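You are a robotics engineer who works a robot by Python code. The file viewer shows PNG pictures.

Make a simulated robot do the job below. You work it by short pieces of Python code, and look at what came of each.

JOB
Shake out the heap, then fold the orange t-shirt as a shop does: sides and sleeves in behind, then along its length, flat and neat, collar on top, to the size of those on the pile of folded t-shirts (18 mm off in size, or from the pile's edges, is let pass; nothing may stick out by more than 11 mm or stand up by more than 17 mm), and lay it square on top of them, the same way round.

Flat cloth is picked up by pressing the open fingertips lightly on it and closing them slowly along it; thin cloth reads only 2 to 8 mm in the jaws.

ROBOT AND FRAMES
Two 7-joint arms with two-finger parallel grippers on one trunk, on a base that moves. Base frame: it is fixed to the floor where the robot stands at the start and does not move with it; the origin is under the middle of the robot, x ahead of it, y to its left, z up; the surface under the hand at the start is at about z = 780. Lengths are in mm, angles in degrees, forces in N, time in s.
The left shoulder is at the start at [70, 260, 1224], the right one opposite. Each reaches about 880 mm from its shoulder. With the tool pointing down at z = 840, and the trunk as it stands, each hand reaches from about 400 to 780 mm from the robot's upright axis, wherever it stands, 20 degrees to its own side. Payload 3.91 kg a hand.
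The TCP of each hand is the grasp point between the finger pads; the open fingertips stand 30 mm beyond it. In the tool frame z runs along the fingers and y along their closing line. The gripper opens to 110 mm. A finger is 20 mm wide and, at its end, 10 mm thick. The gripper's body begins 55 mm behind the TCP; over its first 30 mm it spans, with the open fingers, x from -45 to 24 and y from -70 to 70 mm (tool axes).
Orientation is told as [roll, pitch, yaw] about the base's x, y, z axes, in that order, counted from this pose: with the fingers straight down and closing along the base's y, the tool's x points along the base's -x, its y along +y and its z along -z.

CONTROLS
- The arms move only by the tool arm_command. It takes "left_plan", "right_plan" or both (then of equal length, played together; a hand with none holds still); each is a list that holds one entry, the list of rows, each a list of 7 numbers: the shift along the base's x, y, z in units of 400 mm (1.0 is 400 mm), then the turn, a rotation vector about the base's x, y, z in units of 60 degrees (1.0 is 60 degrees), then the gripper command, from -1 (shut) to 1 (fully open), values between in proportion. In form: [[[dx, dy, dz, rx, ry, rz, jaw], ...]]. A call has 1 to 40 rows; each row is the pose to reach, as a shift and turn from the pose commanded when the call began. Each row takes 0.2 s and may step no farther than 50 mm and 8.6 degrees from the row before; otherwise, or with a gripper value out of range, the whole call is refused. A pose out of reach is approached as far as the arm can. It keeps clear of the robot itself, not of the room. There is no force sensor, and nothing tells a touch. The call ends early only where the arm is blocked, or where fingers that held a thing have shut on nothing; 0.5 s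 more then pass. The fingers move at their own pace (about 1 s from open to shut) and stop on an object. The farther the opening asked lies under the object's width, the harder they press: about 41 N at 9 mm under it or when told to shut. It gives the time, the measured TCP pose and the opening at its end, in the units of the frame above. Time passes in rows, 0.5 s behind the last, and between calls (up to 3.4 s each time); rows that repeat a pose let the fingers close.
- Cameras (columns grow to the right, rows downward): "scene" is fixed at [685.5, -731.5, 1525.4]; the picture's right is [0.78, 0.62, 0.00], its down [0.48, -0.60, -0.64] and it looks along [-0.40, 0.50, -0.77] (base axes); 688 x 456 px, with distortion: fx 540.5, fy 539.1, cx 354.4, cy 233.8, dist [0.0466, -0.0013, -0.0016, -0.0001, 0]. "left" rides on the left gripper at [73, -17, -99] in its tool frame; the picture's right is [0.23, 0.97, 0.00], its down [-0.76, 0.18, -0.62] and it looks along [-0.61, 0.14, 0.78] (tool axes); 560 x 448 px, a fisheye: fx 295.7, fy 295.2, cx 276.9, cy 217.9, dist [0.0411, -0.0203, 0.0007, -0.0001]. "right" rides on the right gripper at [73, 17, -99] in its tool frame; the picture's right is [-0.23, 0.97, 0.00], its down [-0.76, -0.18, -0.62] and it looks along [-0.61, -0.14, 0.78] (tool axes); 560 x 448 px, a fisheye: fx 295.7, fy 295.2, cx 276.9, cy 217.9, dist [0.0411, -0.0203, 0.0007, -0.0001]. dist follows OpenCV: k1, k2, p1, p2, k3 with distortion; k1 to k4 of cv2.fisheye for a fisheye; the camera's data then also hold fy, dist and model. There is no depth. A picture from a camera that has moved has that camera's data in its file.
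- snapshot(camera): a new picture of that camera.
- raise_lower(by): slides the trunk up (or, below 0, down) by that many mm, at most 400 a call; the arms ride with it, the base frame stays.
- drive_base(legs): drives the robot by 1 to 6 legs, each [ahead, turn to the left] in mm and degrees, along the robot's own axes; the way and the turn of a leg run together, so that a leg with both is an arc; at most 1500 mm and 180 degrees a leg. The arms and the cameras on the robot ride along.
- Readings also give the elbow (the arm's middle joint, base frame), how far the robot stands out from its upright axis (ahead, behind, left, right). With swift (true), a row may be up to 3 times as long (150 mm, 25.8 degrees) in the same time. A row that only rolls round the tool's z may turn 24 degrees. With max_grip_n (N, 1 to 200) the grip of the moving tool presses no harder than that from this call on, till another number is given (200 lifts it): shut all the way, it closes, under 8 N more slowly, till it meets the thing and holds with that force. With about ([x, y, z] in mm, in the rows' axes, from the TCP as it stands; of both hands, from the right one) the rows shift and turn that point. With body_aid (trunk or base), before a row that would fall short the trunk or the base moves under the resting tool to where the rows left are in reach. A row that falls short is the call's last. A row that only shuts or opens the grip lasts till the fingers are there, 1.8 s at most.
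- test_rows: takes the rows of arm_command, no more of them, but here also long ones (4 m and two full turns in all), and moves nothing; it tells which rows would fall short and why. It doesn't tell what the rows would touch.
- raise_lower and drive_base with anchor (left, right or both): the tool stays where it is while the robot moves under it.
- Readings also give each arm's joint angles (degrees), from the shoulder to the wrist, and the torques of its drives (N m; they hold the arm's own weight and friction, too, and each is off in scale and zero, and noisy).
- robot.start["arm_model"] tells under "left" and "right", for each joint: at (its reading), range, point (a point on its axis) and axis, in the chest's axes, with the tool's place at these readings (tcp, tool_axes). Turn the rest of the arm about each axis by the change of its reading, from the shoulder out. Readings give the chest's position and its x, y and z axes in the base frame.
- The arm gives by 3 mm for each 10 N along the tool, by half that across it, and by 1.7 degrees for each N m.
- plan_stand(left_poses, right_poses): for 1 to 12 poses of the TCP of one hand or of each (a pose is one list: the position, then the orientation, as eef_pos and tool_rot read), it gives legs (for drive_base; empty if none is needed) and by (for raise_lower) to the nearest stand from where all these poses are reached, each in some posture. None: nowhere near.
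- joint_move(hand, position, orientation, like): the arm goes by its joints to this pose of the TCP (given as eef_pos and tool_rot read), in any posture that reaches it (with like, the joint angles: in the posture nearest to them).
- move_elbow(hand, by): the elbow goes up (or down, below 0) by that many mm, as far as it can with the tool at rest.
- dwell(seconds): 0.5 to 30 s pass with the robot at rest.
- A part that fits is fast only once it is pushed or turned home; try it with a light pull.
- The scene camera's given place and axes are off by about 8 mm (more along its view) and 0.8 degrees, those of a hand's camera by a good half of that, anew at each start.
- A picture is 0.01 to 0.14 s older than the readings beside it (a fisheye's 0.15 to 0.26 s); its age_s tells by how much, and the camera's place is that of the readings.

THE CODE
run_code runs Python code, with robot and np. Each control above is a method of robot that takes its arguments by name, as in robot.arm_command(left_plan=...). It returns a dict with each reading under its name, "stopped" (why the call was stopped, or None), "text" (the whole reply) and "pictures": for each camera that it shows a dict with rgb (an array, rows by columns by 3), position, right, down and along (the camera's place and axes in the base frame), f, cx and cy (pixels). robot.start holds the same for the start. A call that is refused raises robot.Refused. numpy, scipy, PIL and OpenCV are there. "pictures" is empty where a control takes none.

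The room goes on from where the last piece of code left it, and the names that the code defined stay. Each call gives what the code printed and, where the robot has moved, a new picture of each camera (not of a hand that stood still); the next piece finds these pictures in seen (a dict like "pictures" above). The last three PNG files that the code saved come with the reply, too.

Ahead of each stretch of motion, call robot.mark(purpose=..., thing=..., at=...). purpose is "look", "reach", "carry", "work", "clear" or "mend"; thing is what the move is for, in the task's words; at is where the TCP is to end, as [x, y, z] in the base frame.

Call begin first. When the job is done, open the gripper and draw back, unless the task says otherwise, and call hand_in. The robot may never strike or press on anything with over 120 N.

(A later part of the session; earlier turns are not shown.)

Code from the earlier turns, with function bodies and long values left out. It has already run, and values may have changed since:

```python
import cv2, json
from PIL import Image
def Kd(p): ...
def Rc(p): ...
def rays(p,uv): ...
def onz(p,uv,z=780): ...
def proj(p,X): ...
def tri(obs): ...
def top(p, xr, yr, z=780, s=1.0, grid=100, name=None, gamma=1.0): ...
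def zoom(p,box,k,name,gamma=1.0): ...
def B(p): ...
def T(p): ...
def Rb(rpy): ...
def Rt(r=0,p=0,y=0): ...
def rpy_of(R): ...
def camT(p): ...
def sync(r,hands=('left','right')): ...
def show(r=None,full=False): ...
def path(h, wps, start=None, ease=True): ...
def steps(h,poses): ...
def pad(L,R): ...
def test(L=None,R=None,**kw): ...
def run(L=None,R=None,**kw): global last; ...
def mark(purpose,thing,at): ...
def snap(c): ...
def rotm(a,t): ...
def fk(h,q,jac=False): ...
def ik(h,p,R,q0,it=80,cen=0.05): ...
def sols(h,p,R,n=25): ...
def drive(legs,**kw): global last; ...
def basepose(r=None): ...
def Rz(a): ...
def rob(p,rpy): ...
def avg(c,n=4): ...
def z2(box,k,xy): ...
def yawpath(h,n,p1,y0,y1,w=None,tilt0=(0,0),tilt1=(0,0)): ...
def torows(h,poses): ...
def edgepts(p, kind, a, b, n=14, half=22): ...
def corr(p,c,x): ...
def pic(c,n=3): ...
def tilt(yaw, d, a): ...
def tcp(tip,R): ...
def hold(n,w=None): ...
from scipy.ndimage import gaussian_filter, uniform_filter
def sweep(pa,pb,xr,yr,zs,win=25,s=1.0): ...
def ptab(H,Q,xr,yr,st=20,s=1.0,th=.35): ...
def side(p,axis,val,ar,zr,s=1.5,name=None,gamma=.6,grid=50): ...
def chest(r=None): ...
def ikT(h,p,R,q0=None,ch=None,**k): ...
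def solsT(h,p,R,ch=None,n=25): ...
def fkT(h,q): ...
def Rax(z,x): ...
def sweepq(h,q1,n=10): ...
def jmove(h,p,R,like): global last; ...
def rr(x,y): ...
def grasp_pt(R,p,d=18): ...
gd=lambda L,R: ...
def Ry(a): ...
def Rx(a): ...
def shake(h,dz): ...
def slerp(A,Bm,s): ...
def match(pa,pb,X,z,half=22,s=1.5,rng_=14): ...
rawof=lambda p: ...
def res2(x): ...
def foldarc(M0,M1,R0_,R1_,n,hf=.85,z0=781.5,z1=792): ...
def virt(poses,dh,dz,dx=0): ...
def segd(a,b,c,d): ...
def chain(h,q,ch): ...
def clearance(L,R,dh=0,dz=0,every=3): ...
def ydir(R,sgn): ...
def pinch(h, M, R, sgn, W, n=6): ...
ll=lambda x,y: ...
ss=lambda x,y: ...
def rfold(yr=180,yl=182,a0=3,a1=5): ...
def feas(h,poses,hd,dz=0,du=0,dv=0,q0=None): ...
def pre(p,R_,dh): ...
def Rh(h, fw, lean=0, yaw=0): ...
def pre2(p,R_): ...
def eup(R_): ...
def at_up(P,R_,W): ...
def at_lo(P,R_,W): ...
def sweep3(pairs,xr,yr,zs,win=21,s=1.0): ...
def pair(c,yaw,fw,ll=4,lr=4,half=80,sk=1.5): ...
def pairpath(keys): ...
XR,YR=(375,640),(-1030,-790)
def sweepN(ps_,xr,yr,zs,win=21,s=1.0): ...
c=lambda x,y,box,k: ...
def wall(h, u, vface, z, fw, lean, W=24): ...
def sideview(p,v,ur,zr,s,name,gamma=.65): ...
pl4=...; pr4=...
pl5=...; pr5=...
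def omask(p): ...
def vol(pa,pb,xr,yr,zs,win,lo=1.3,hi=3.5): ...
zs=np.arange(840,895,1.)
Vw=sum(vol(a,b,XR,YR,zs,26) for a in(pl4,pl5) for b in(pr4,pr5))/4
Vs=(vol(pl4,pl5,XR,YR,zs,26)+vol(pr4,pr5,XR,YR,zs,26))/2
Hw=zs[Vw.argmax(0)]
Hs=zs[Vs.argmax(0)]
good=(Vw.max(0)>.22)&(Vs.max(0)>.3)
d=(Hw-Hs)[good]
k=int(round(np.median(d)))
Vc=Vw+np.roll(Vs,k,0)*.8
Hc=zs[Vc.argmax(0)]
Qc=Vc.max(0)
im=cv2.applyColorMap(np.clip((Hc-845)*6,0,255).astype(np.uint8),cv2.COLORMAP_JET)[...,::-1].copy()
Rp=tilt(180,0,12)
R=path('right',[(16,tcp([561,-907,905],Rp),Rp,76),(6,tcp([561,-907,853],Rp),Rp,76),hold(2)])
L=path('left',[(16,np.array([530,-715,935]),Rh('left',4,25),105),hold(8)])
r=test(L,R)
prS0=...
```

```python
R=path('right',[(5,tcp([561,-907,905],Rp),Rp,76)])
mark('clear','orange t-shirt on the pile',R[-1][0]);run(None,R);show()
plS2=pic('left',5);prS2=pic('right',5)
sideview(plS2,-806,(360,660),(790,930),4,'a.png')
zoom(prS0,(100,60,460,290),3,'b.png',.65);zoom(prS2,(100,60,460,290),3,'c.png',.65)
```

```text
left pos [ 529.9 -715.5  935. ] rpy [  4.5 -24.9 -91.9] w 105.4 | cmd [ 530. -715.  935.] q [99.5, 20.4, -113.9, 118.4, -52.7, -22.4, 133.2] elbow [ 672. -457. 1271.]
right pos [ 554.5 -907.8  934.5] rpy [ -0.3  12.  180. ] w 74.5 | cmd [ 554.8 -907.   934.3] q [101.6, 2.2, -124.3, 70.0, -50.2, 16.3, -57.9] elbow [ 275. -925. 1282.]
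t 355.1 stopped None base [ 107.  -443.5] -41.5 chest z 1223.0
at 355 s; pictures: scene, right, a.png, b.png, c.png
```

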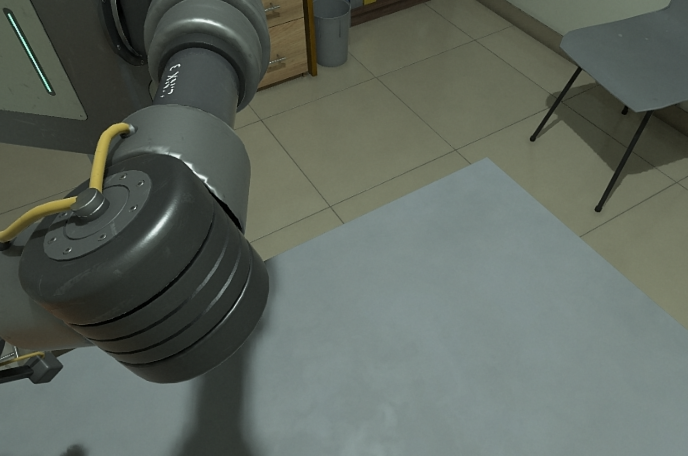

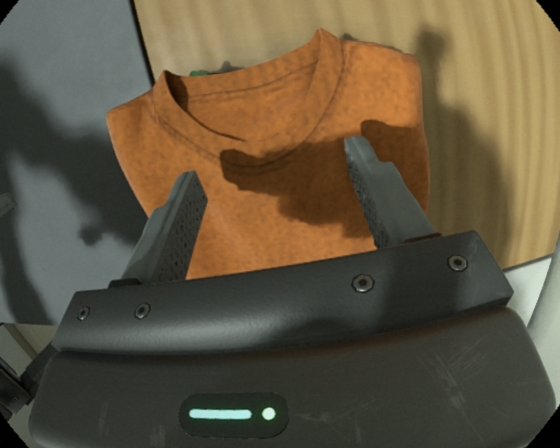

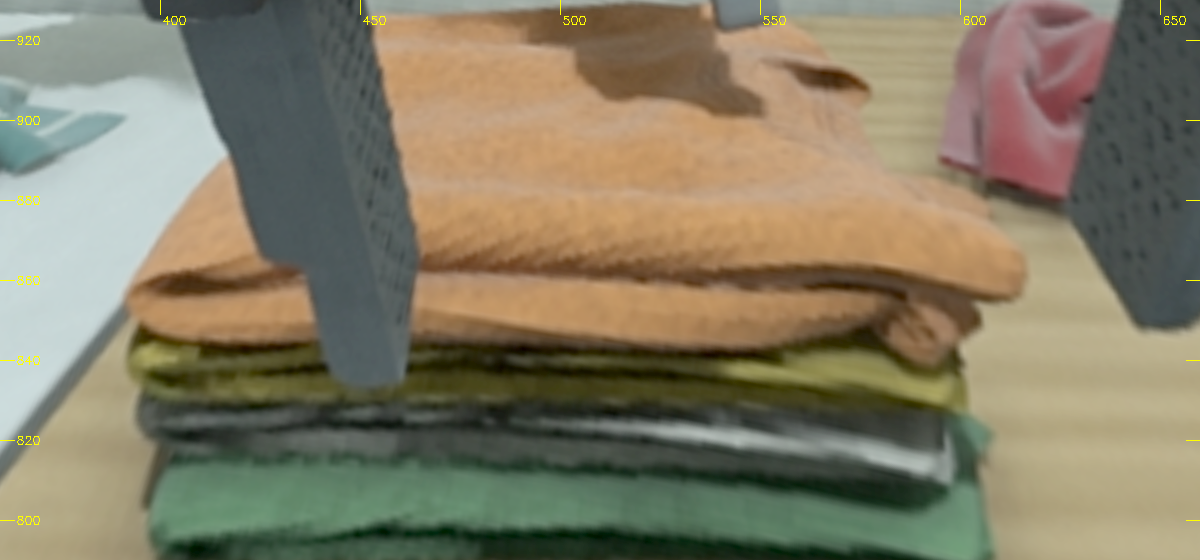

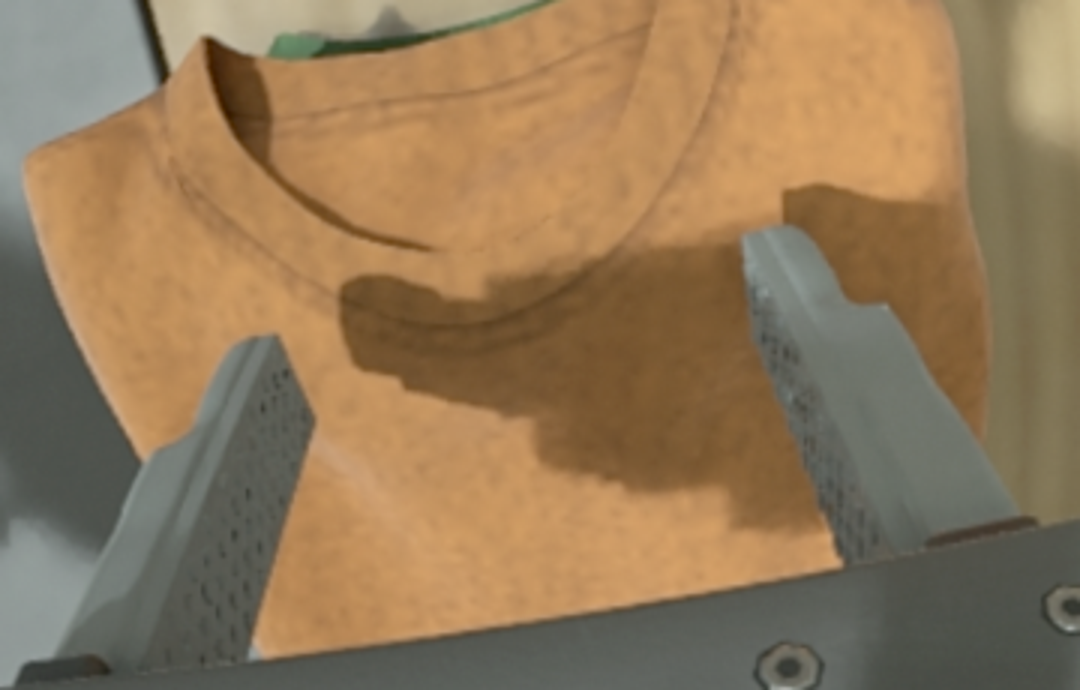

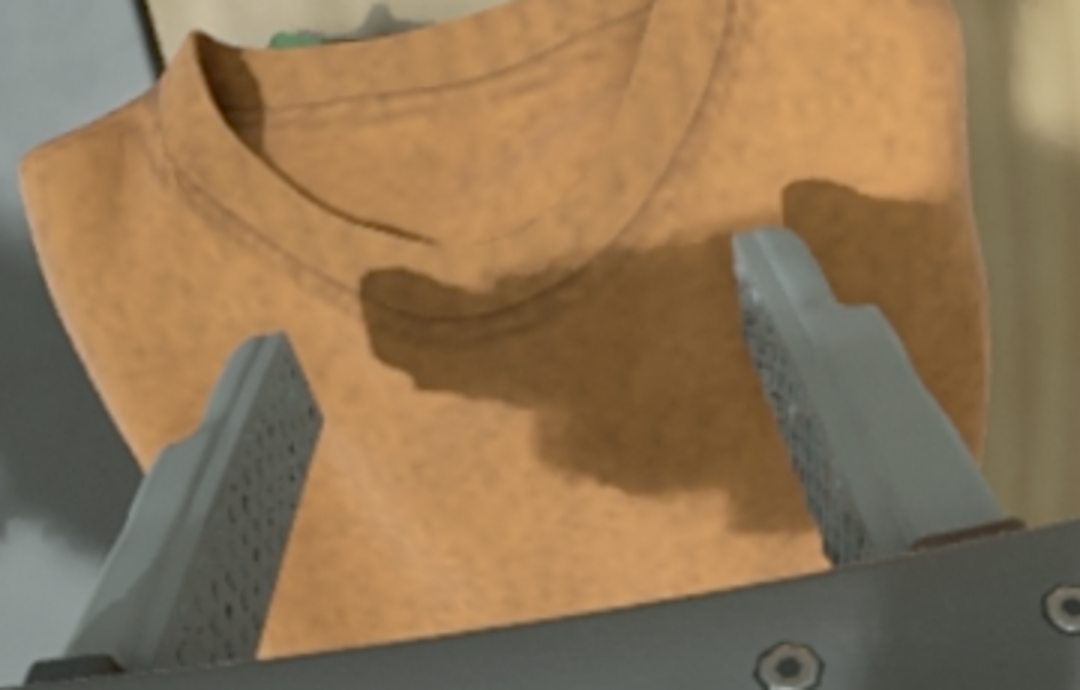

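```python
R=path('right',[(4,tcp([561,-867,905],Rp),Rp,76)])
r=test(None,R)
if 'short' not in r['text']:
    mark('mend','ridge on the orange t-shirt on the pile',R[-1][0]);run(None,R);show()
    prS3=pic('right',6);plS3=pic('left',5)
    X2,Y2=(470,640),(-1020,-790);zs=np.arange(840,895,.5)
    Vv=vol(prS2,prS3,X2,Y2,zs,20,1.0,3.);Hh=zs[Vv.argmax(0)];ptab(Hh,Vv.max(0),X2,Y2,st=10,th=.3)
    top(prS3,(470,660),(-1030,-780),862,4,50,'c.png',.7)
```

```text
right 4 max step (np.float64(13.8), np.float64(0.0))
every row is in reach
left pos [ 529.9 -715.5  935. ] rpy [  4.5 -24.9 -91.9] w 105.4 | cmd [ 530. -715.  935.] q [99.5, 20.4, -113.9, 118.4, -52.7, -22.4, 133.2] elbow [ 672. -457. 1271.]
right pos [ 554.4 -867.8  934.3] rpy [ -0.2  12.  180. ] w 74.5 | cmd [ 554.8 -867.   934.3] q [101.9, 0.5, -122.0, 74.6, -51.6, 12.7, -53.0] elbow [ 282. -915. 1285.]
t 356.3 stopped None base [ 107.  -443.5] -41.5 chest z 1223.0
       -795  -805  -815  -825  -835  -845  -855  -865  -875  -885  -895  -905  -915  -925  -935  -945  -955  -965  -975  -985  -995 -1005 -1015
  635     .     .     .     .     .     .     .     .     .     .     .     .     .     .     .     .     .     .     .     .     .     .     .
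  625     .     .     .     .     .   849     .     .     .     .     .     .     .     .     .   846   844     .     .     .     .     .     .
  615     .   858   857   850   850   850   840   840   840     .   840   840   840   840   840   848   847   846   845     .     .     .     .
  605   858   863   857   856   857   850   850   840   840   840   840   840   840   840   847   850   849   848   847     .   852     .     .
  595   860   865   862   861   859   858   852   854   841   841   842   842   843   846   854   853   851   849   849   853   853   849     .
  585   862   866   867   865   860   859   857   856   857   845   846   847   850   856   857   856   853   850   852   856   856   850     .
  575   862   866   867   867   862   858   859   858   856   858   854   855   856   858   858   857   855     .     .   861   858   851     .
  565     .   863   864   867     .     .   859     .     .   855   864   859     .     .     .   862   854   860     .   861   853     .     .
  555     .     .   860     .     .     .     .     .   861   860   862   857     .     .     .     .     .     .   856   856   840     .     .
  545     .     .     .     .     .     .     .   859   859   855   855   856     .     .     .     .     .     .   854   858   860   856     .
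  535     .     .     .     .     .     .   856   860   857     .     .   854     .     .     .     .     .     .     .     .   857   856     .
  525     .     .     .     .     .   849   856   859   859     .   850   853     .     .     .     .     .     .     .     .   856   856   854
  515     .     .     .     .     .   851   853   855   856   853     .     .     .     .     .     .     .     .     .     .     .   856     .
  505     .     .     .     .   854   851   852     .   890   892     .     .     .     .     .     .     .     .     .     .     .     .     .
  495     .     .     .   856   853   852   853   857   859   858   855     .     .     .     .     .     .     .     .     .     .     .     .
  485     .     .     .   856   855   852   852   854   856   856   855     .     .     .     .     .     .     .     .     .     .     .     .
  475     .     .   863   862   854   852   850   854   854   854   853   863   863     .     .     .     .     .     .     .     .     .     .
at 356 s; pictures: scene, right, c.png
```

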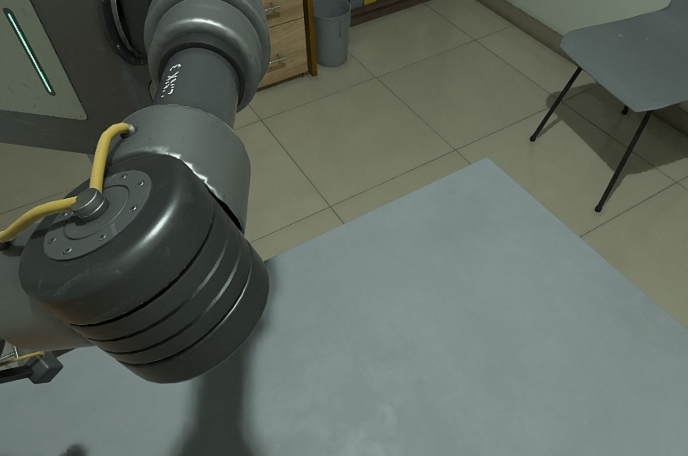

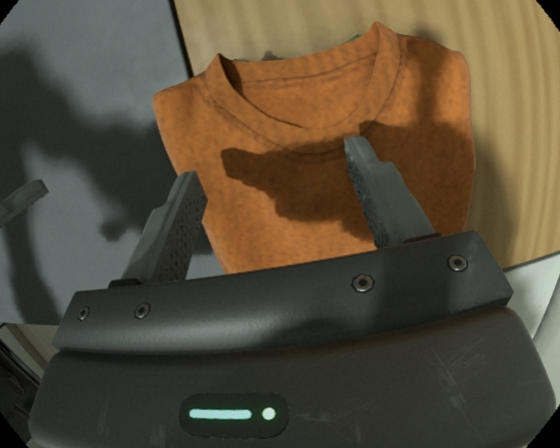

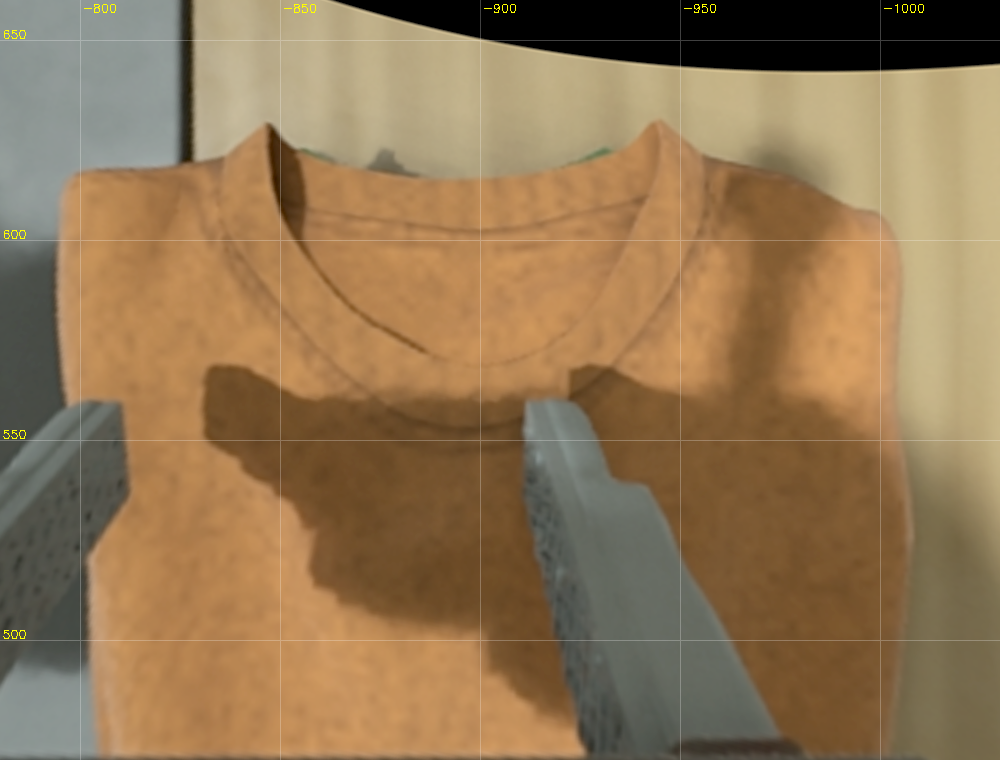

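```python
R=path('right',[(8,np.array([556,-965,940]),Rh('right',12,0,42),55),(8,)+wall('right',565,-1022,885,11,-6,40),(3,)+wall('right',565,-1016,854,11,-6,40),(7,)+wall('right',565,-999,849,11,-6,40),hold(1)])
L=path('left',[(16,)+wall('left',580,-785,870,4,4,28),(3,)+wall('left',580,-792,861,4,1,28),(7,)+wall('left',580,-817,848,4,-2,28),hold(1)])
r=test(L,R);clearance(L,R,every=4)
```

```text
left 27 max step (np.float64(7.1), np.float64(1.8))
right 27 max step (np.float64(16.4), np.float64(8.2))
every row is in reach
0 min axis gap 157 [3, 3] [([96, 21, -109, 118, -57, -23, 132], np.float64(0.0)), ([99, 2, -116, 73, -57, 10, -55], np.float64(0.0))]
4 min axis gap 198 [3, 3] [([95, 20, -107, 113, -61, -19, 130], np.float64(0.0)), ([96, 3, -112, 58, -63, 18, -46], np.float64(0.0))]
8 min axis gap 234 [3, 3] [([94, 16, -107, 102, -64, -11, 126], np.float64(0.0)), ([93, 2, -112, 41, -67, 25, -33], np.float64(0.0))]
12 min axis gap 255 [3, 3] [([94, 10, -108, 89, -68, -3, 120], np.float64(0.0)), ([91, 2, -108, 36, -68, 13, -12], np.float64(0.0))]
16 min axis gap 228 [1, 1] [([94, 4, -111, 79, -70, 3, 116], np.float64(0.0)), ([88, 0, -108, 30, -67, 10, -6], np.float64(0.0))]
20 min axis gap 196 [2, 1] [([92, -1, -113, 69, -71, 7, 113], np.float64(0.0)), ([86, 0, -107, 32, -65, 7, -5], np.float64(0.0))]
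24 min axis gap 166 [1, 1] [([91, -5, -115, 60, -72, 10, 108], np.float64(0.0)), ([85, 1, -104, 35, -66, 4, -3], np.float64(0.0))]
26 min axis gap 165 [1, 1] [([91, -6, -114, 59, -72, 10, 108], np.float64(0.0)), ([85, 1, -104, 35, -66, 3, -4], np.float64(0.0))]
at 356 s; pictures: scene
```

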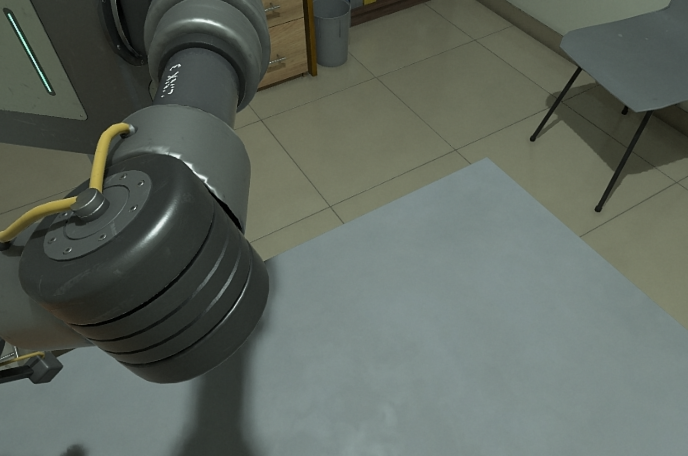

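```python
mark('mend','shoulders of the orange t-shirt on the pile',L[-1][0]);r=run(L,R);show()
plW=pic('left');prW=pic('right')
if not r.get('bad'):
    L=path('left',[(4,)+wall('left',580,-795,849,4,0,28),(3,)+wall('left',578,-782,885,4,4,45),(6,np.array([530,-785,1020]),Rh('left',4,6),105)])
    R=path('right',[(4,)+wall('right',565,-1016,850,11,-6,40),(3,)+wall('right',560,-1028,885,12,-5,50),(6,np.array([505,-1030,1025]),Rh('right',8,3),105)])
    r=test(L,R)
    if 'short' not in r['text']:
        mark('clear','orange t-shirt on the pile',R[-1][0]);run(L,R);show()
        pl=pic('left',6);pr=pic('right',6);pl6,pr6=pl,pr
        top(pl,(360,660),(-1040,-770),866,3,50,'b.png',.7);top(pr,(360,660),(-1040,-770),866,3,50,'c.png',.7)
```

```text
left pos [ 577.7 -808.   877.4] rpy [  4.1   2.  -89.6] w 27.5 | cmd [ 577.9 -808.   877.9] q [94.0, -6.8, -121.9, 61.9, -66.1, 15.3, 112.8] elbow [ 564. -596. 1233.]
right pos [  559.2 -1006.1   878.2] rpy [-11.    5.7  88.8] w 39.5 | cmd [  559.3 -1005.9   878.3] q [86.8, 0.6, -110.8, 38.0, -63.1, 8.5, 1.4] elbow [ 287. -917. 1191.]
t 362.0 stopped None base [ 106.9 -443.4] -41.5 chest z 1223.0
left 13 max step (np.float64(26.0), np.float64(1.6))
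right 13 max step (np.float64(27.2), np.float64(2.1))
every row is in reach
left pos [ 530.  -786.  1019.4] rpy [  4.   -5.8 -90.6] w 105.0 | cmd [ 530. -785. 1020.] q [109.7, 2.7, -109.8, 90.4, -69.0, 12.8, 129.3] elbow [ 594. -544. 1342.]
right pos [  504.4 -1030.1  1024.3] rpy [-8.  -3.  90.4] w 105.4 | cmd [  505. -1030.  1025.] q [104.0, 10.1, -115.0, 51.4, -72.1, 27.6, 2.5] elbow [ 238. -959. 1302.]
t 365.4 stopped None base [ 107.  -443.5] -41.5 chest z 1223.5
at 365 s; pictures: scene, right, left, b.png, c.png
```

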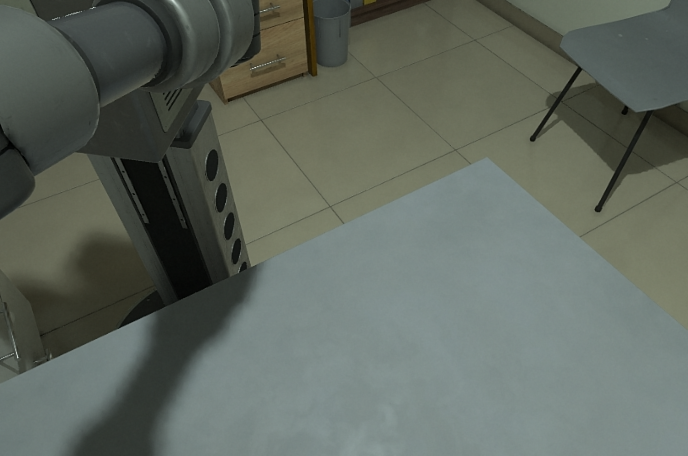

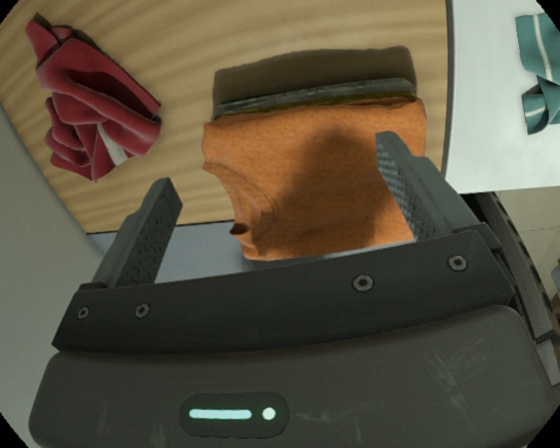

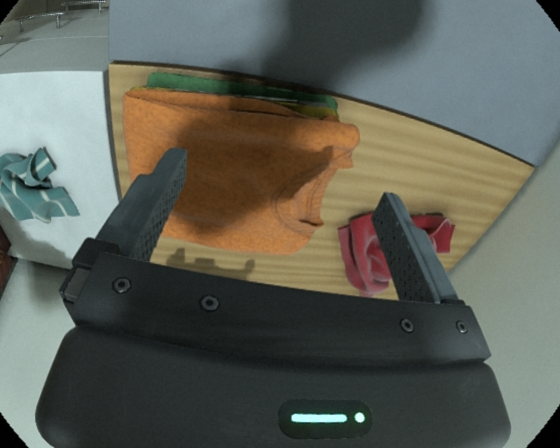

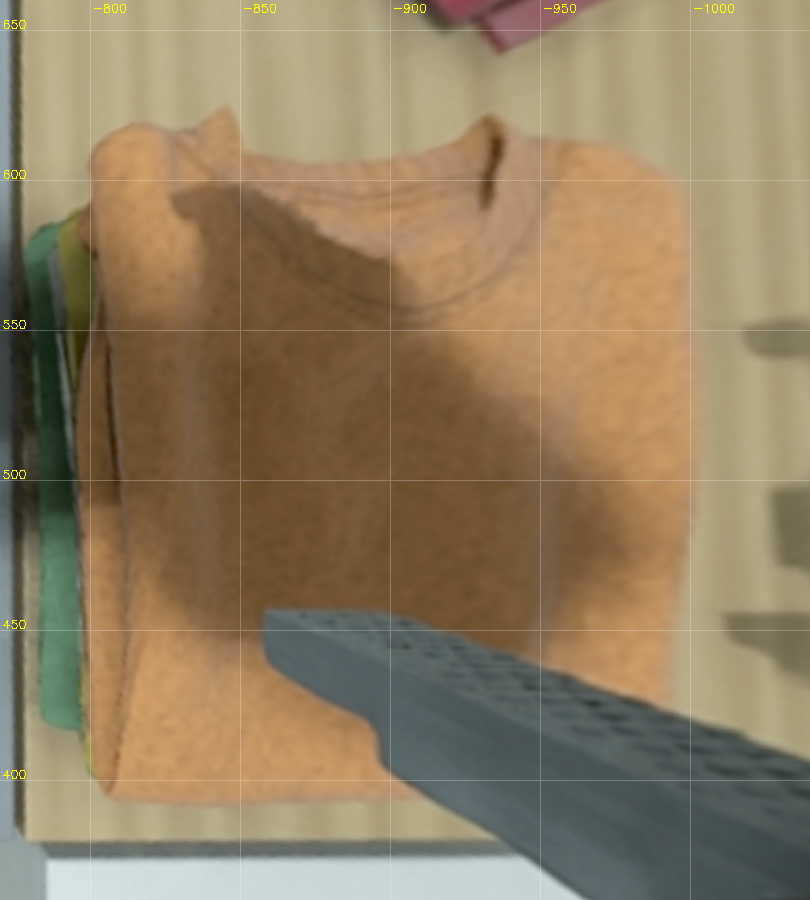

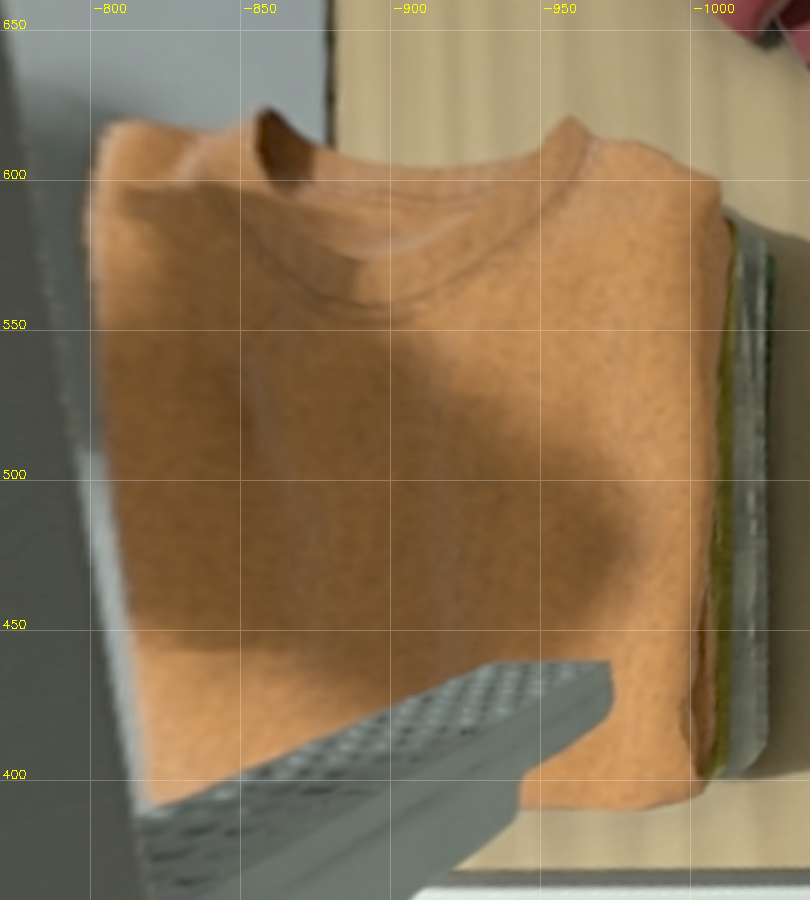

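```python
zs=np.arange(842,892,1.)
best=None
for du in(-6,-5,-4,-3,-2,-1,0,1,2):
    q=dict(pr6);q['position']=np.array(pr6['position'])+[du,0,0]
    Vw=vol(pl6,q,XR,YR,zs[::2],26);sc=Vw.max(0)[30:190,20:215].mean()
    if best is None or sc>best[0]: best=(sc,du,q)
print(best[:2]);q=best[2]
Vw=vol(pl6,q,XR,YR,zs,28)
Hc=zs[Vw.argmax(0)];Qc=Vw.max(0);ptab(Hc,Qc,XR,YR,st=12,th=.2)
print('top percentiles 5,25,50,75,95,99',np.percentile(Hc[Qc>.25],[5,25,50,75,95,99]))
zoom(pl6,(100,50,400,280),4,'b.png',.7);zoom(pr6,(170,60,470,290),4,'c.png',.7)
```

```text
(np.float64(0.3625728713714184), 0)
       -796  -808  -820  -832  -844  -856  -868  -880  -892  -904  -916  -928  -940  -952  -964  -976  -988 -1000 -1012 -1024
  634     .     .     .     .     .     .     .     .     .     .     .     .     .     .     .     .     .     .     .     .
  622     .     .     .   846     .     .     .     .     .     .     .     .     .   848     .     .     .     .     .     .
  610     .     .   872   869   868     .     .   853   848   848   849   848   849   849   863   849     .     .     .     .
  598     .     .   873   868   868   868   860   853   853   854   854     .   863   863   863   866     .     .     .     .
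  586     .     .   876   875   872   870     .     .   869   869     .     .   844     .   869   871   871     .     .     .
  574     .     .   876   874   872   871   871   871   872   873   873   872   870   868   869   871   871     .     .     .
  562     .     .   875   875   871   870   871   873   874   873   873   872   871   870   869   869   871     .     .     .
  550     .   847   870   876   870   869   870   873   873   873   872   872   871   869   868   868   871     .     .     .
  538     .   856   856   869   869   876   870   871   872   871   874   870   869   868   867   867   871     .     .     .
  526     .     .     .   847   864   876   876     .   865   866   875   870   869   868   865   865   870     .     .     .
  514     .     .     .   846   847   867   867   865   865   865   869   870   869   869   854   861   867   868     .     .
  502     .     .     .   846   846   846   866   865   865   865   870   870   870   853   862   867   867   867     .     .
  490     .     .   847   846   862   862   846   865   865   864   844   870   870   871   867   862   867     .     .     .
  478     .     .   847   862   862   862   863   864   863   863   843   870   870   866   862   863   863     .     .     .
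  466     .   858   858   871   862   862   863   864   863   863   843   870   870   871   862   864   867     .     .     .
  454     .   857     .   872   877   862     .     .     .     .     .   858   870     .   863   864   865     .     .     .
  442     .     .   866   871     .   854     .     .     .     .     .     .     .     .   864   865   866     .     .     .
  430     .     .   863   842     .   853     .     .     .     .     .     .     .     .     .     .     .     .     .     .
  418     .     .   842   865   864   863     .     .     .     .     .     .     .     .     .     .     .     .     .     .
  406     .     .     .   865   865   864     .     .     .     .     .     .     .     .     .     .     .     .     .     .
  394     .     .     .     .     .     .     .     .     .     .     .     .     .     .     .     .     .     .     .     .
  382     .     .     .     .     .     .     .     .     .     .     .     .     .     .     .     .     .     .     .     .
top percentiles 5,25,50,75,95,99 [847. 863. 868. 871. 874. 876.]
at 365 s; pictures: b.png, c.png
```

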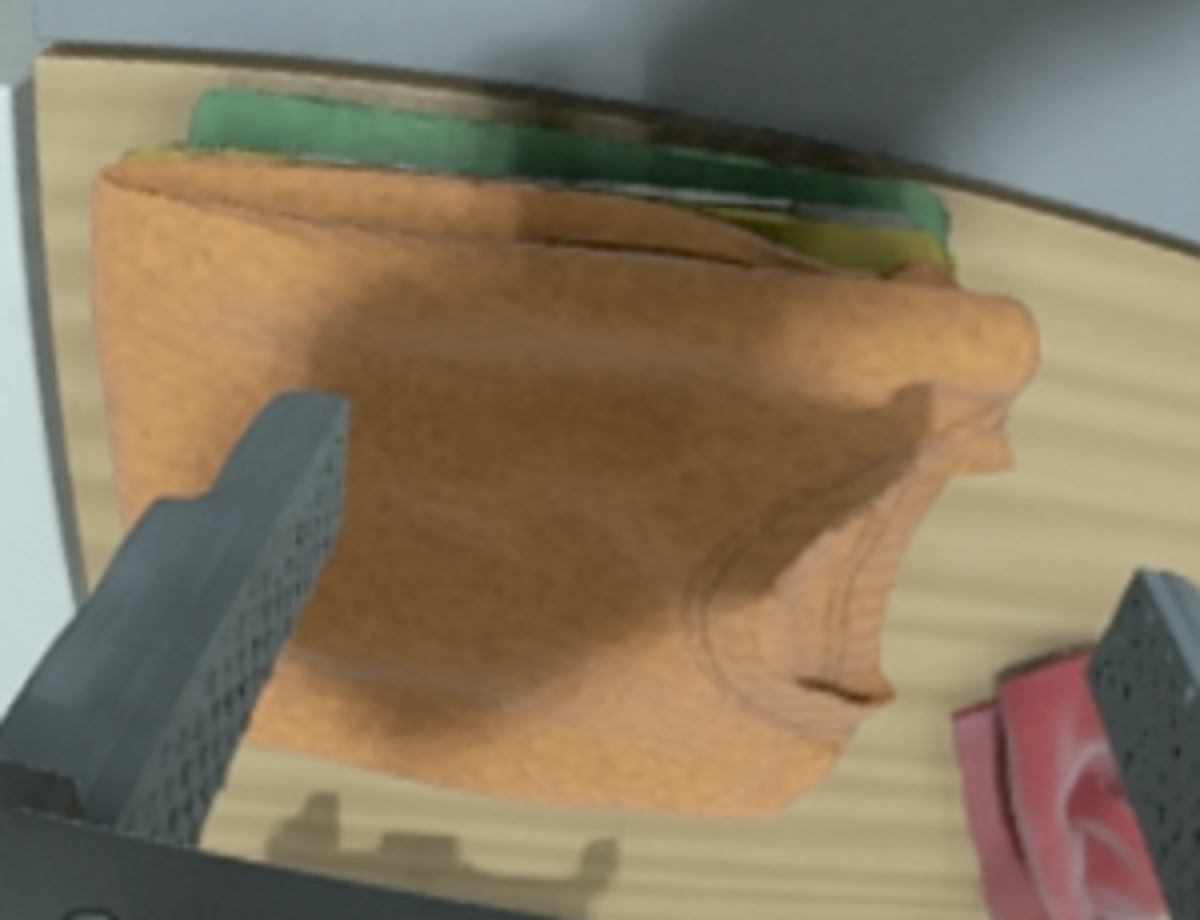

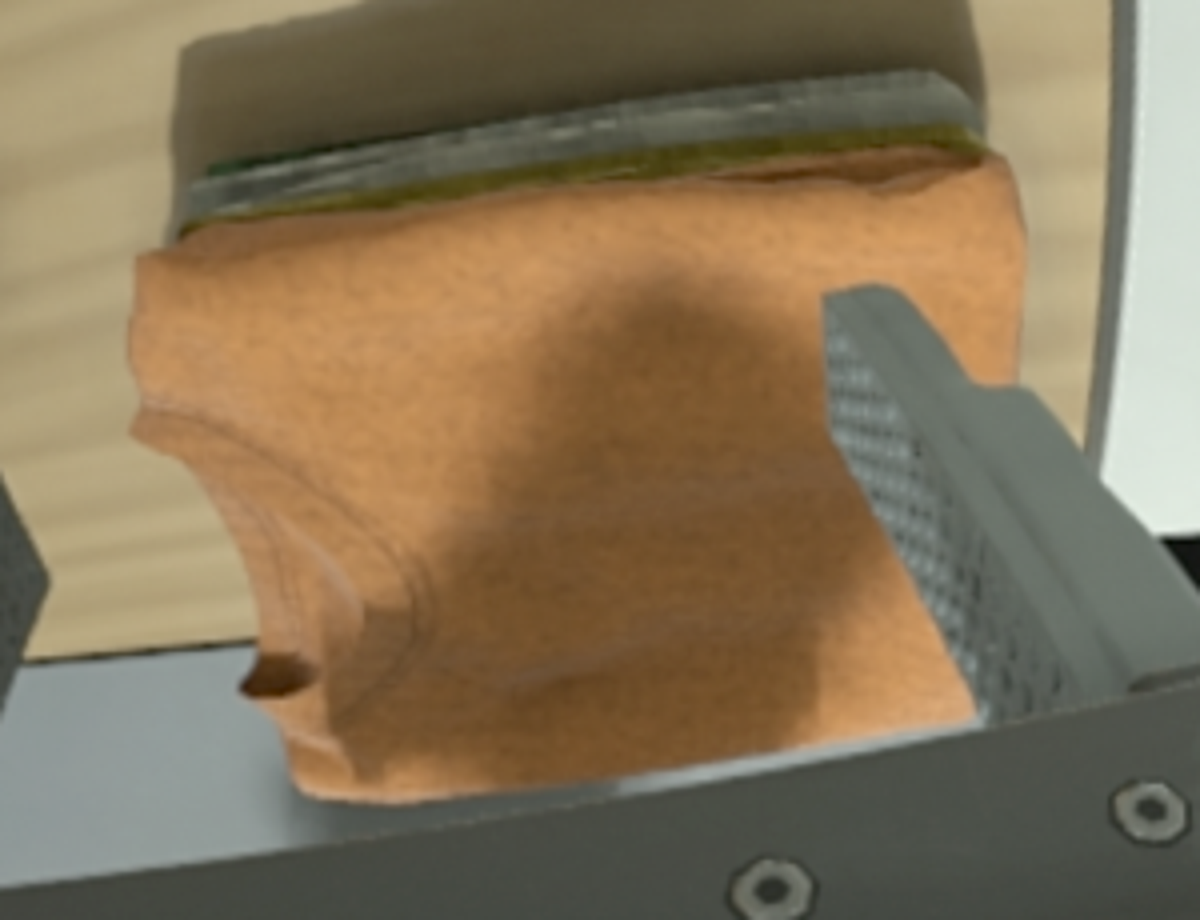

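```python
L=path('left',[(7,np.array([500,-735,1090]),None,108)]);R=path('right',[(7,np.array([410,-1010,1095]),None,108)])
r=test(L,R)
if 'short' not in r['text']:
    mark('clear','orange t-shirt on the pile',R[-1][0]);run(L,R);show()
    pl=pic('left',4);pr=pic('right',4)
    top(pl,(340,680),(-1050,-760),860,3,50,'b.png',.7);top(pr,(340,680),(-1050,-760),860,3,50,'c.png',.7)
```

```text
left 7 max step (np.float64(19.4), np.float64(0.0))
right 7 max step (np.float64(25.5), np.float64(0.0))
every row is in reach
left pos [ 499.7 -735.8 1089.9] rpy [  4.1  -5.9 -90.5] w 105.0 | cmd [ 500. -735. 1090.] q [119.8, 7.4, -105.7, 105.5, -69.9, 18.3, 139.9] elbow [ 594. -502. 1405.]
right pos [  409.1 -1011.   1095.2] rpy [-8.  -2.9 90.4] w 105.4 | cmd [  410. -1010.  1095.] q [118.5, 26.2, -116.9, 85.5, -69.2, 26.9, 18.4] elbow [  129. -1001.  1379.]
t 367.9 stopped None base [ 106.9 -443.4] -41.5 chest z 1223.3
at 368 s; pictures: scene, right, left, b.png, c.png
```

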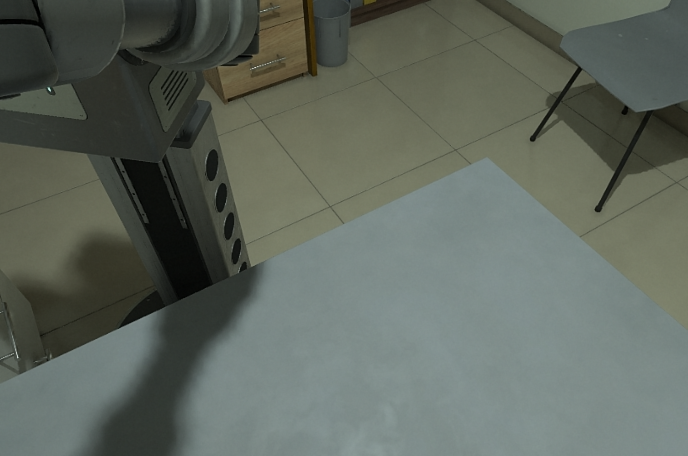

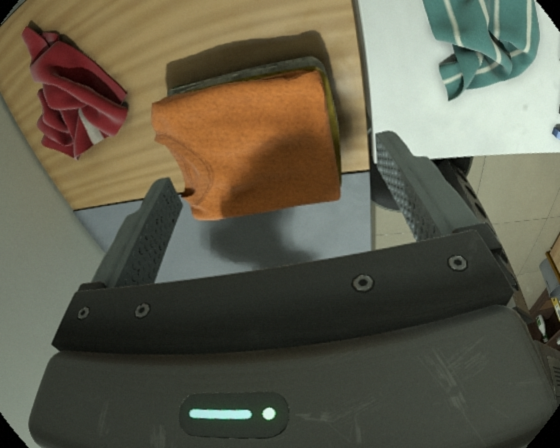

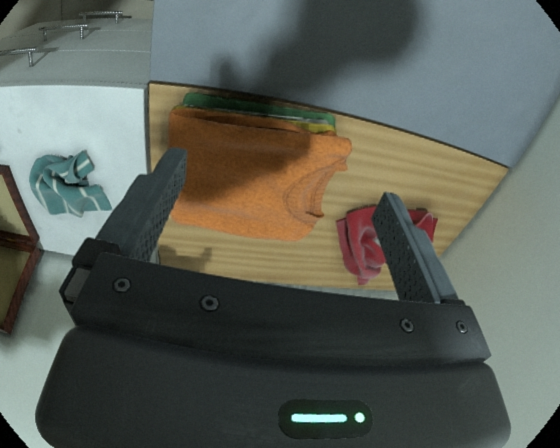

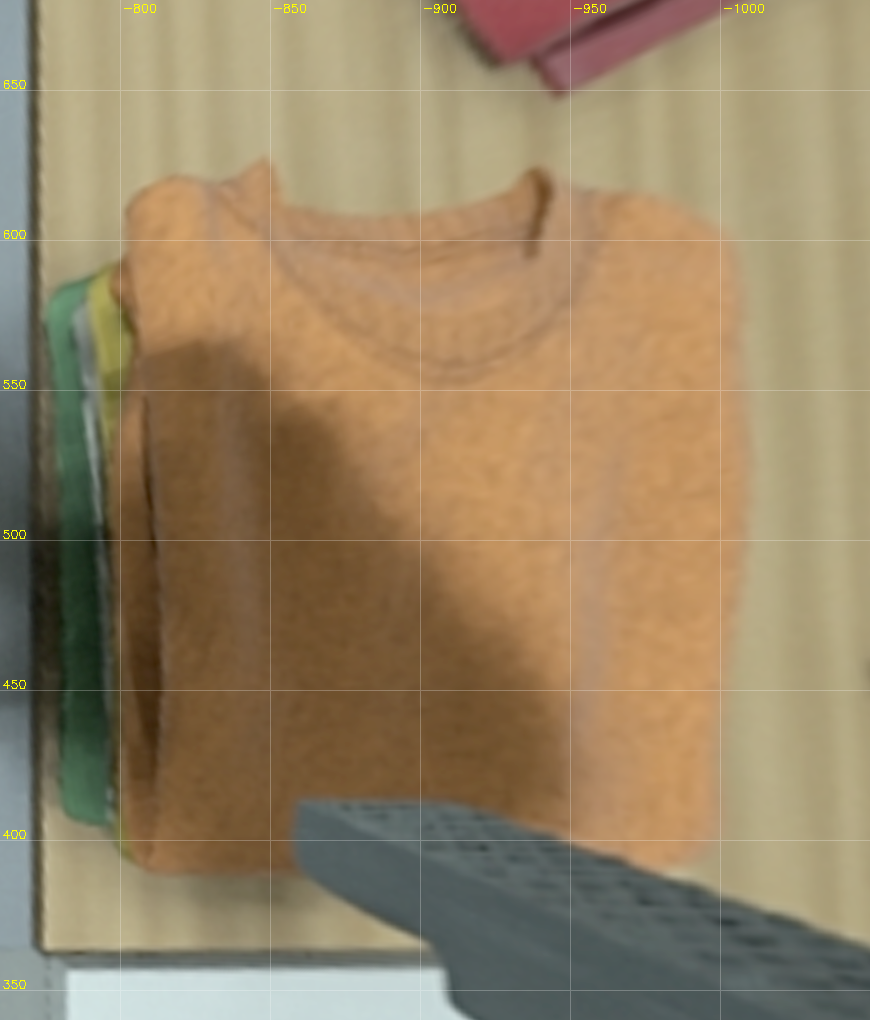

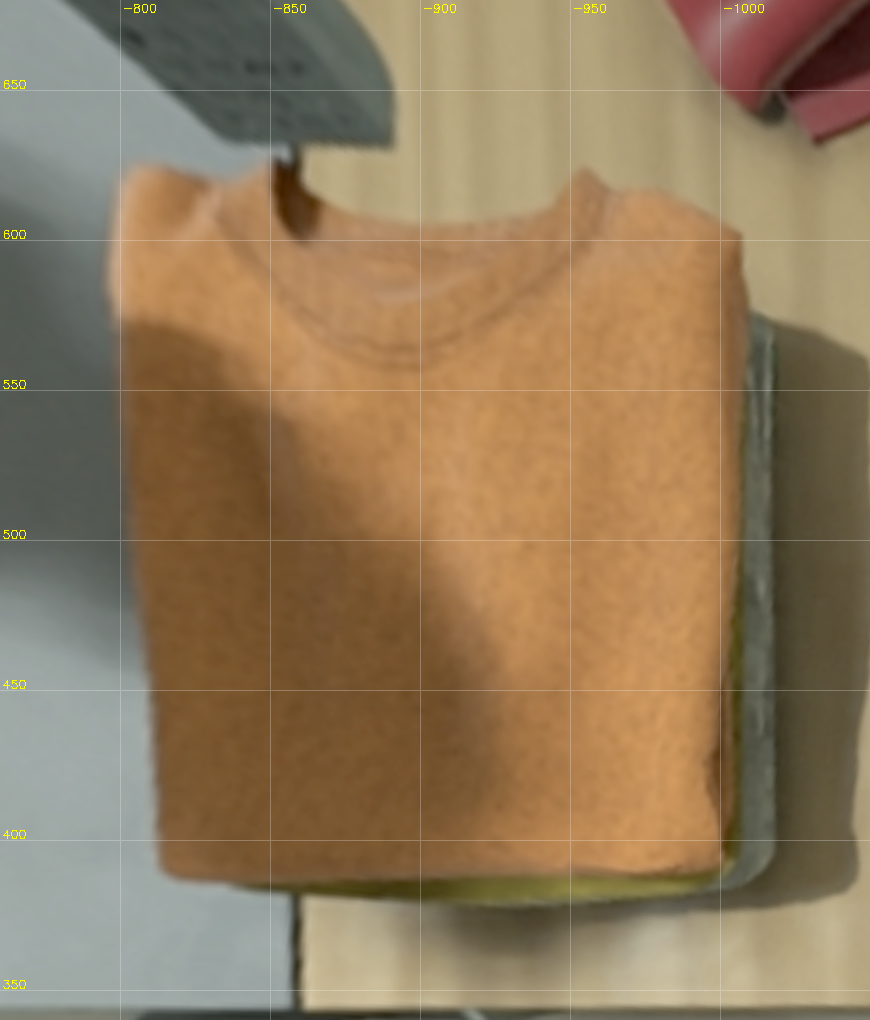

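Request:
hand_in()

```text
Handed in.
```

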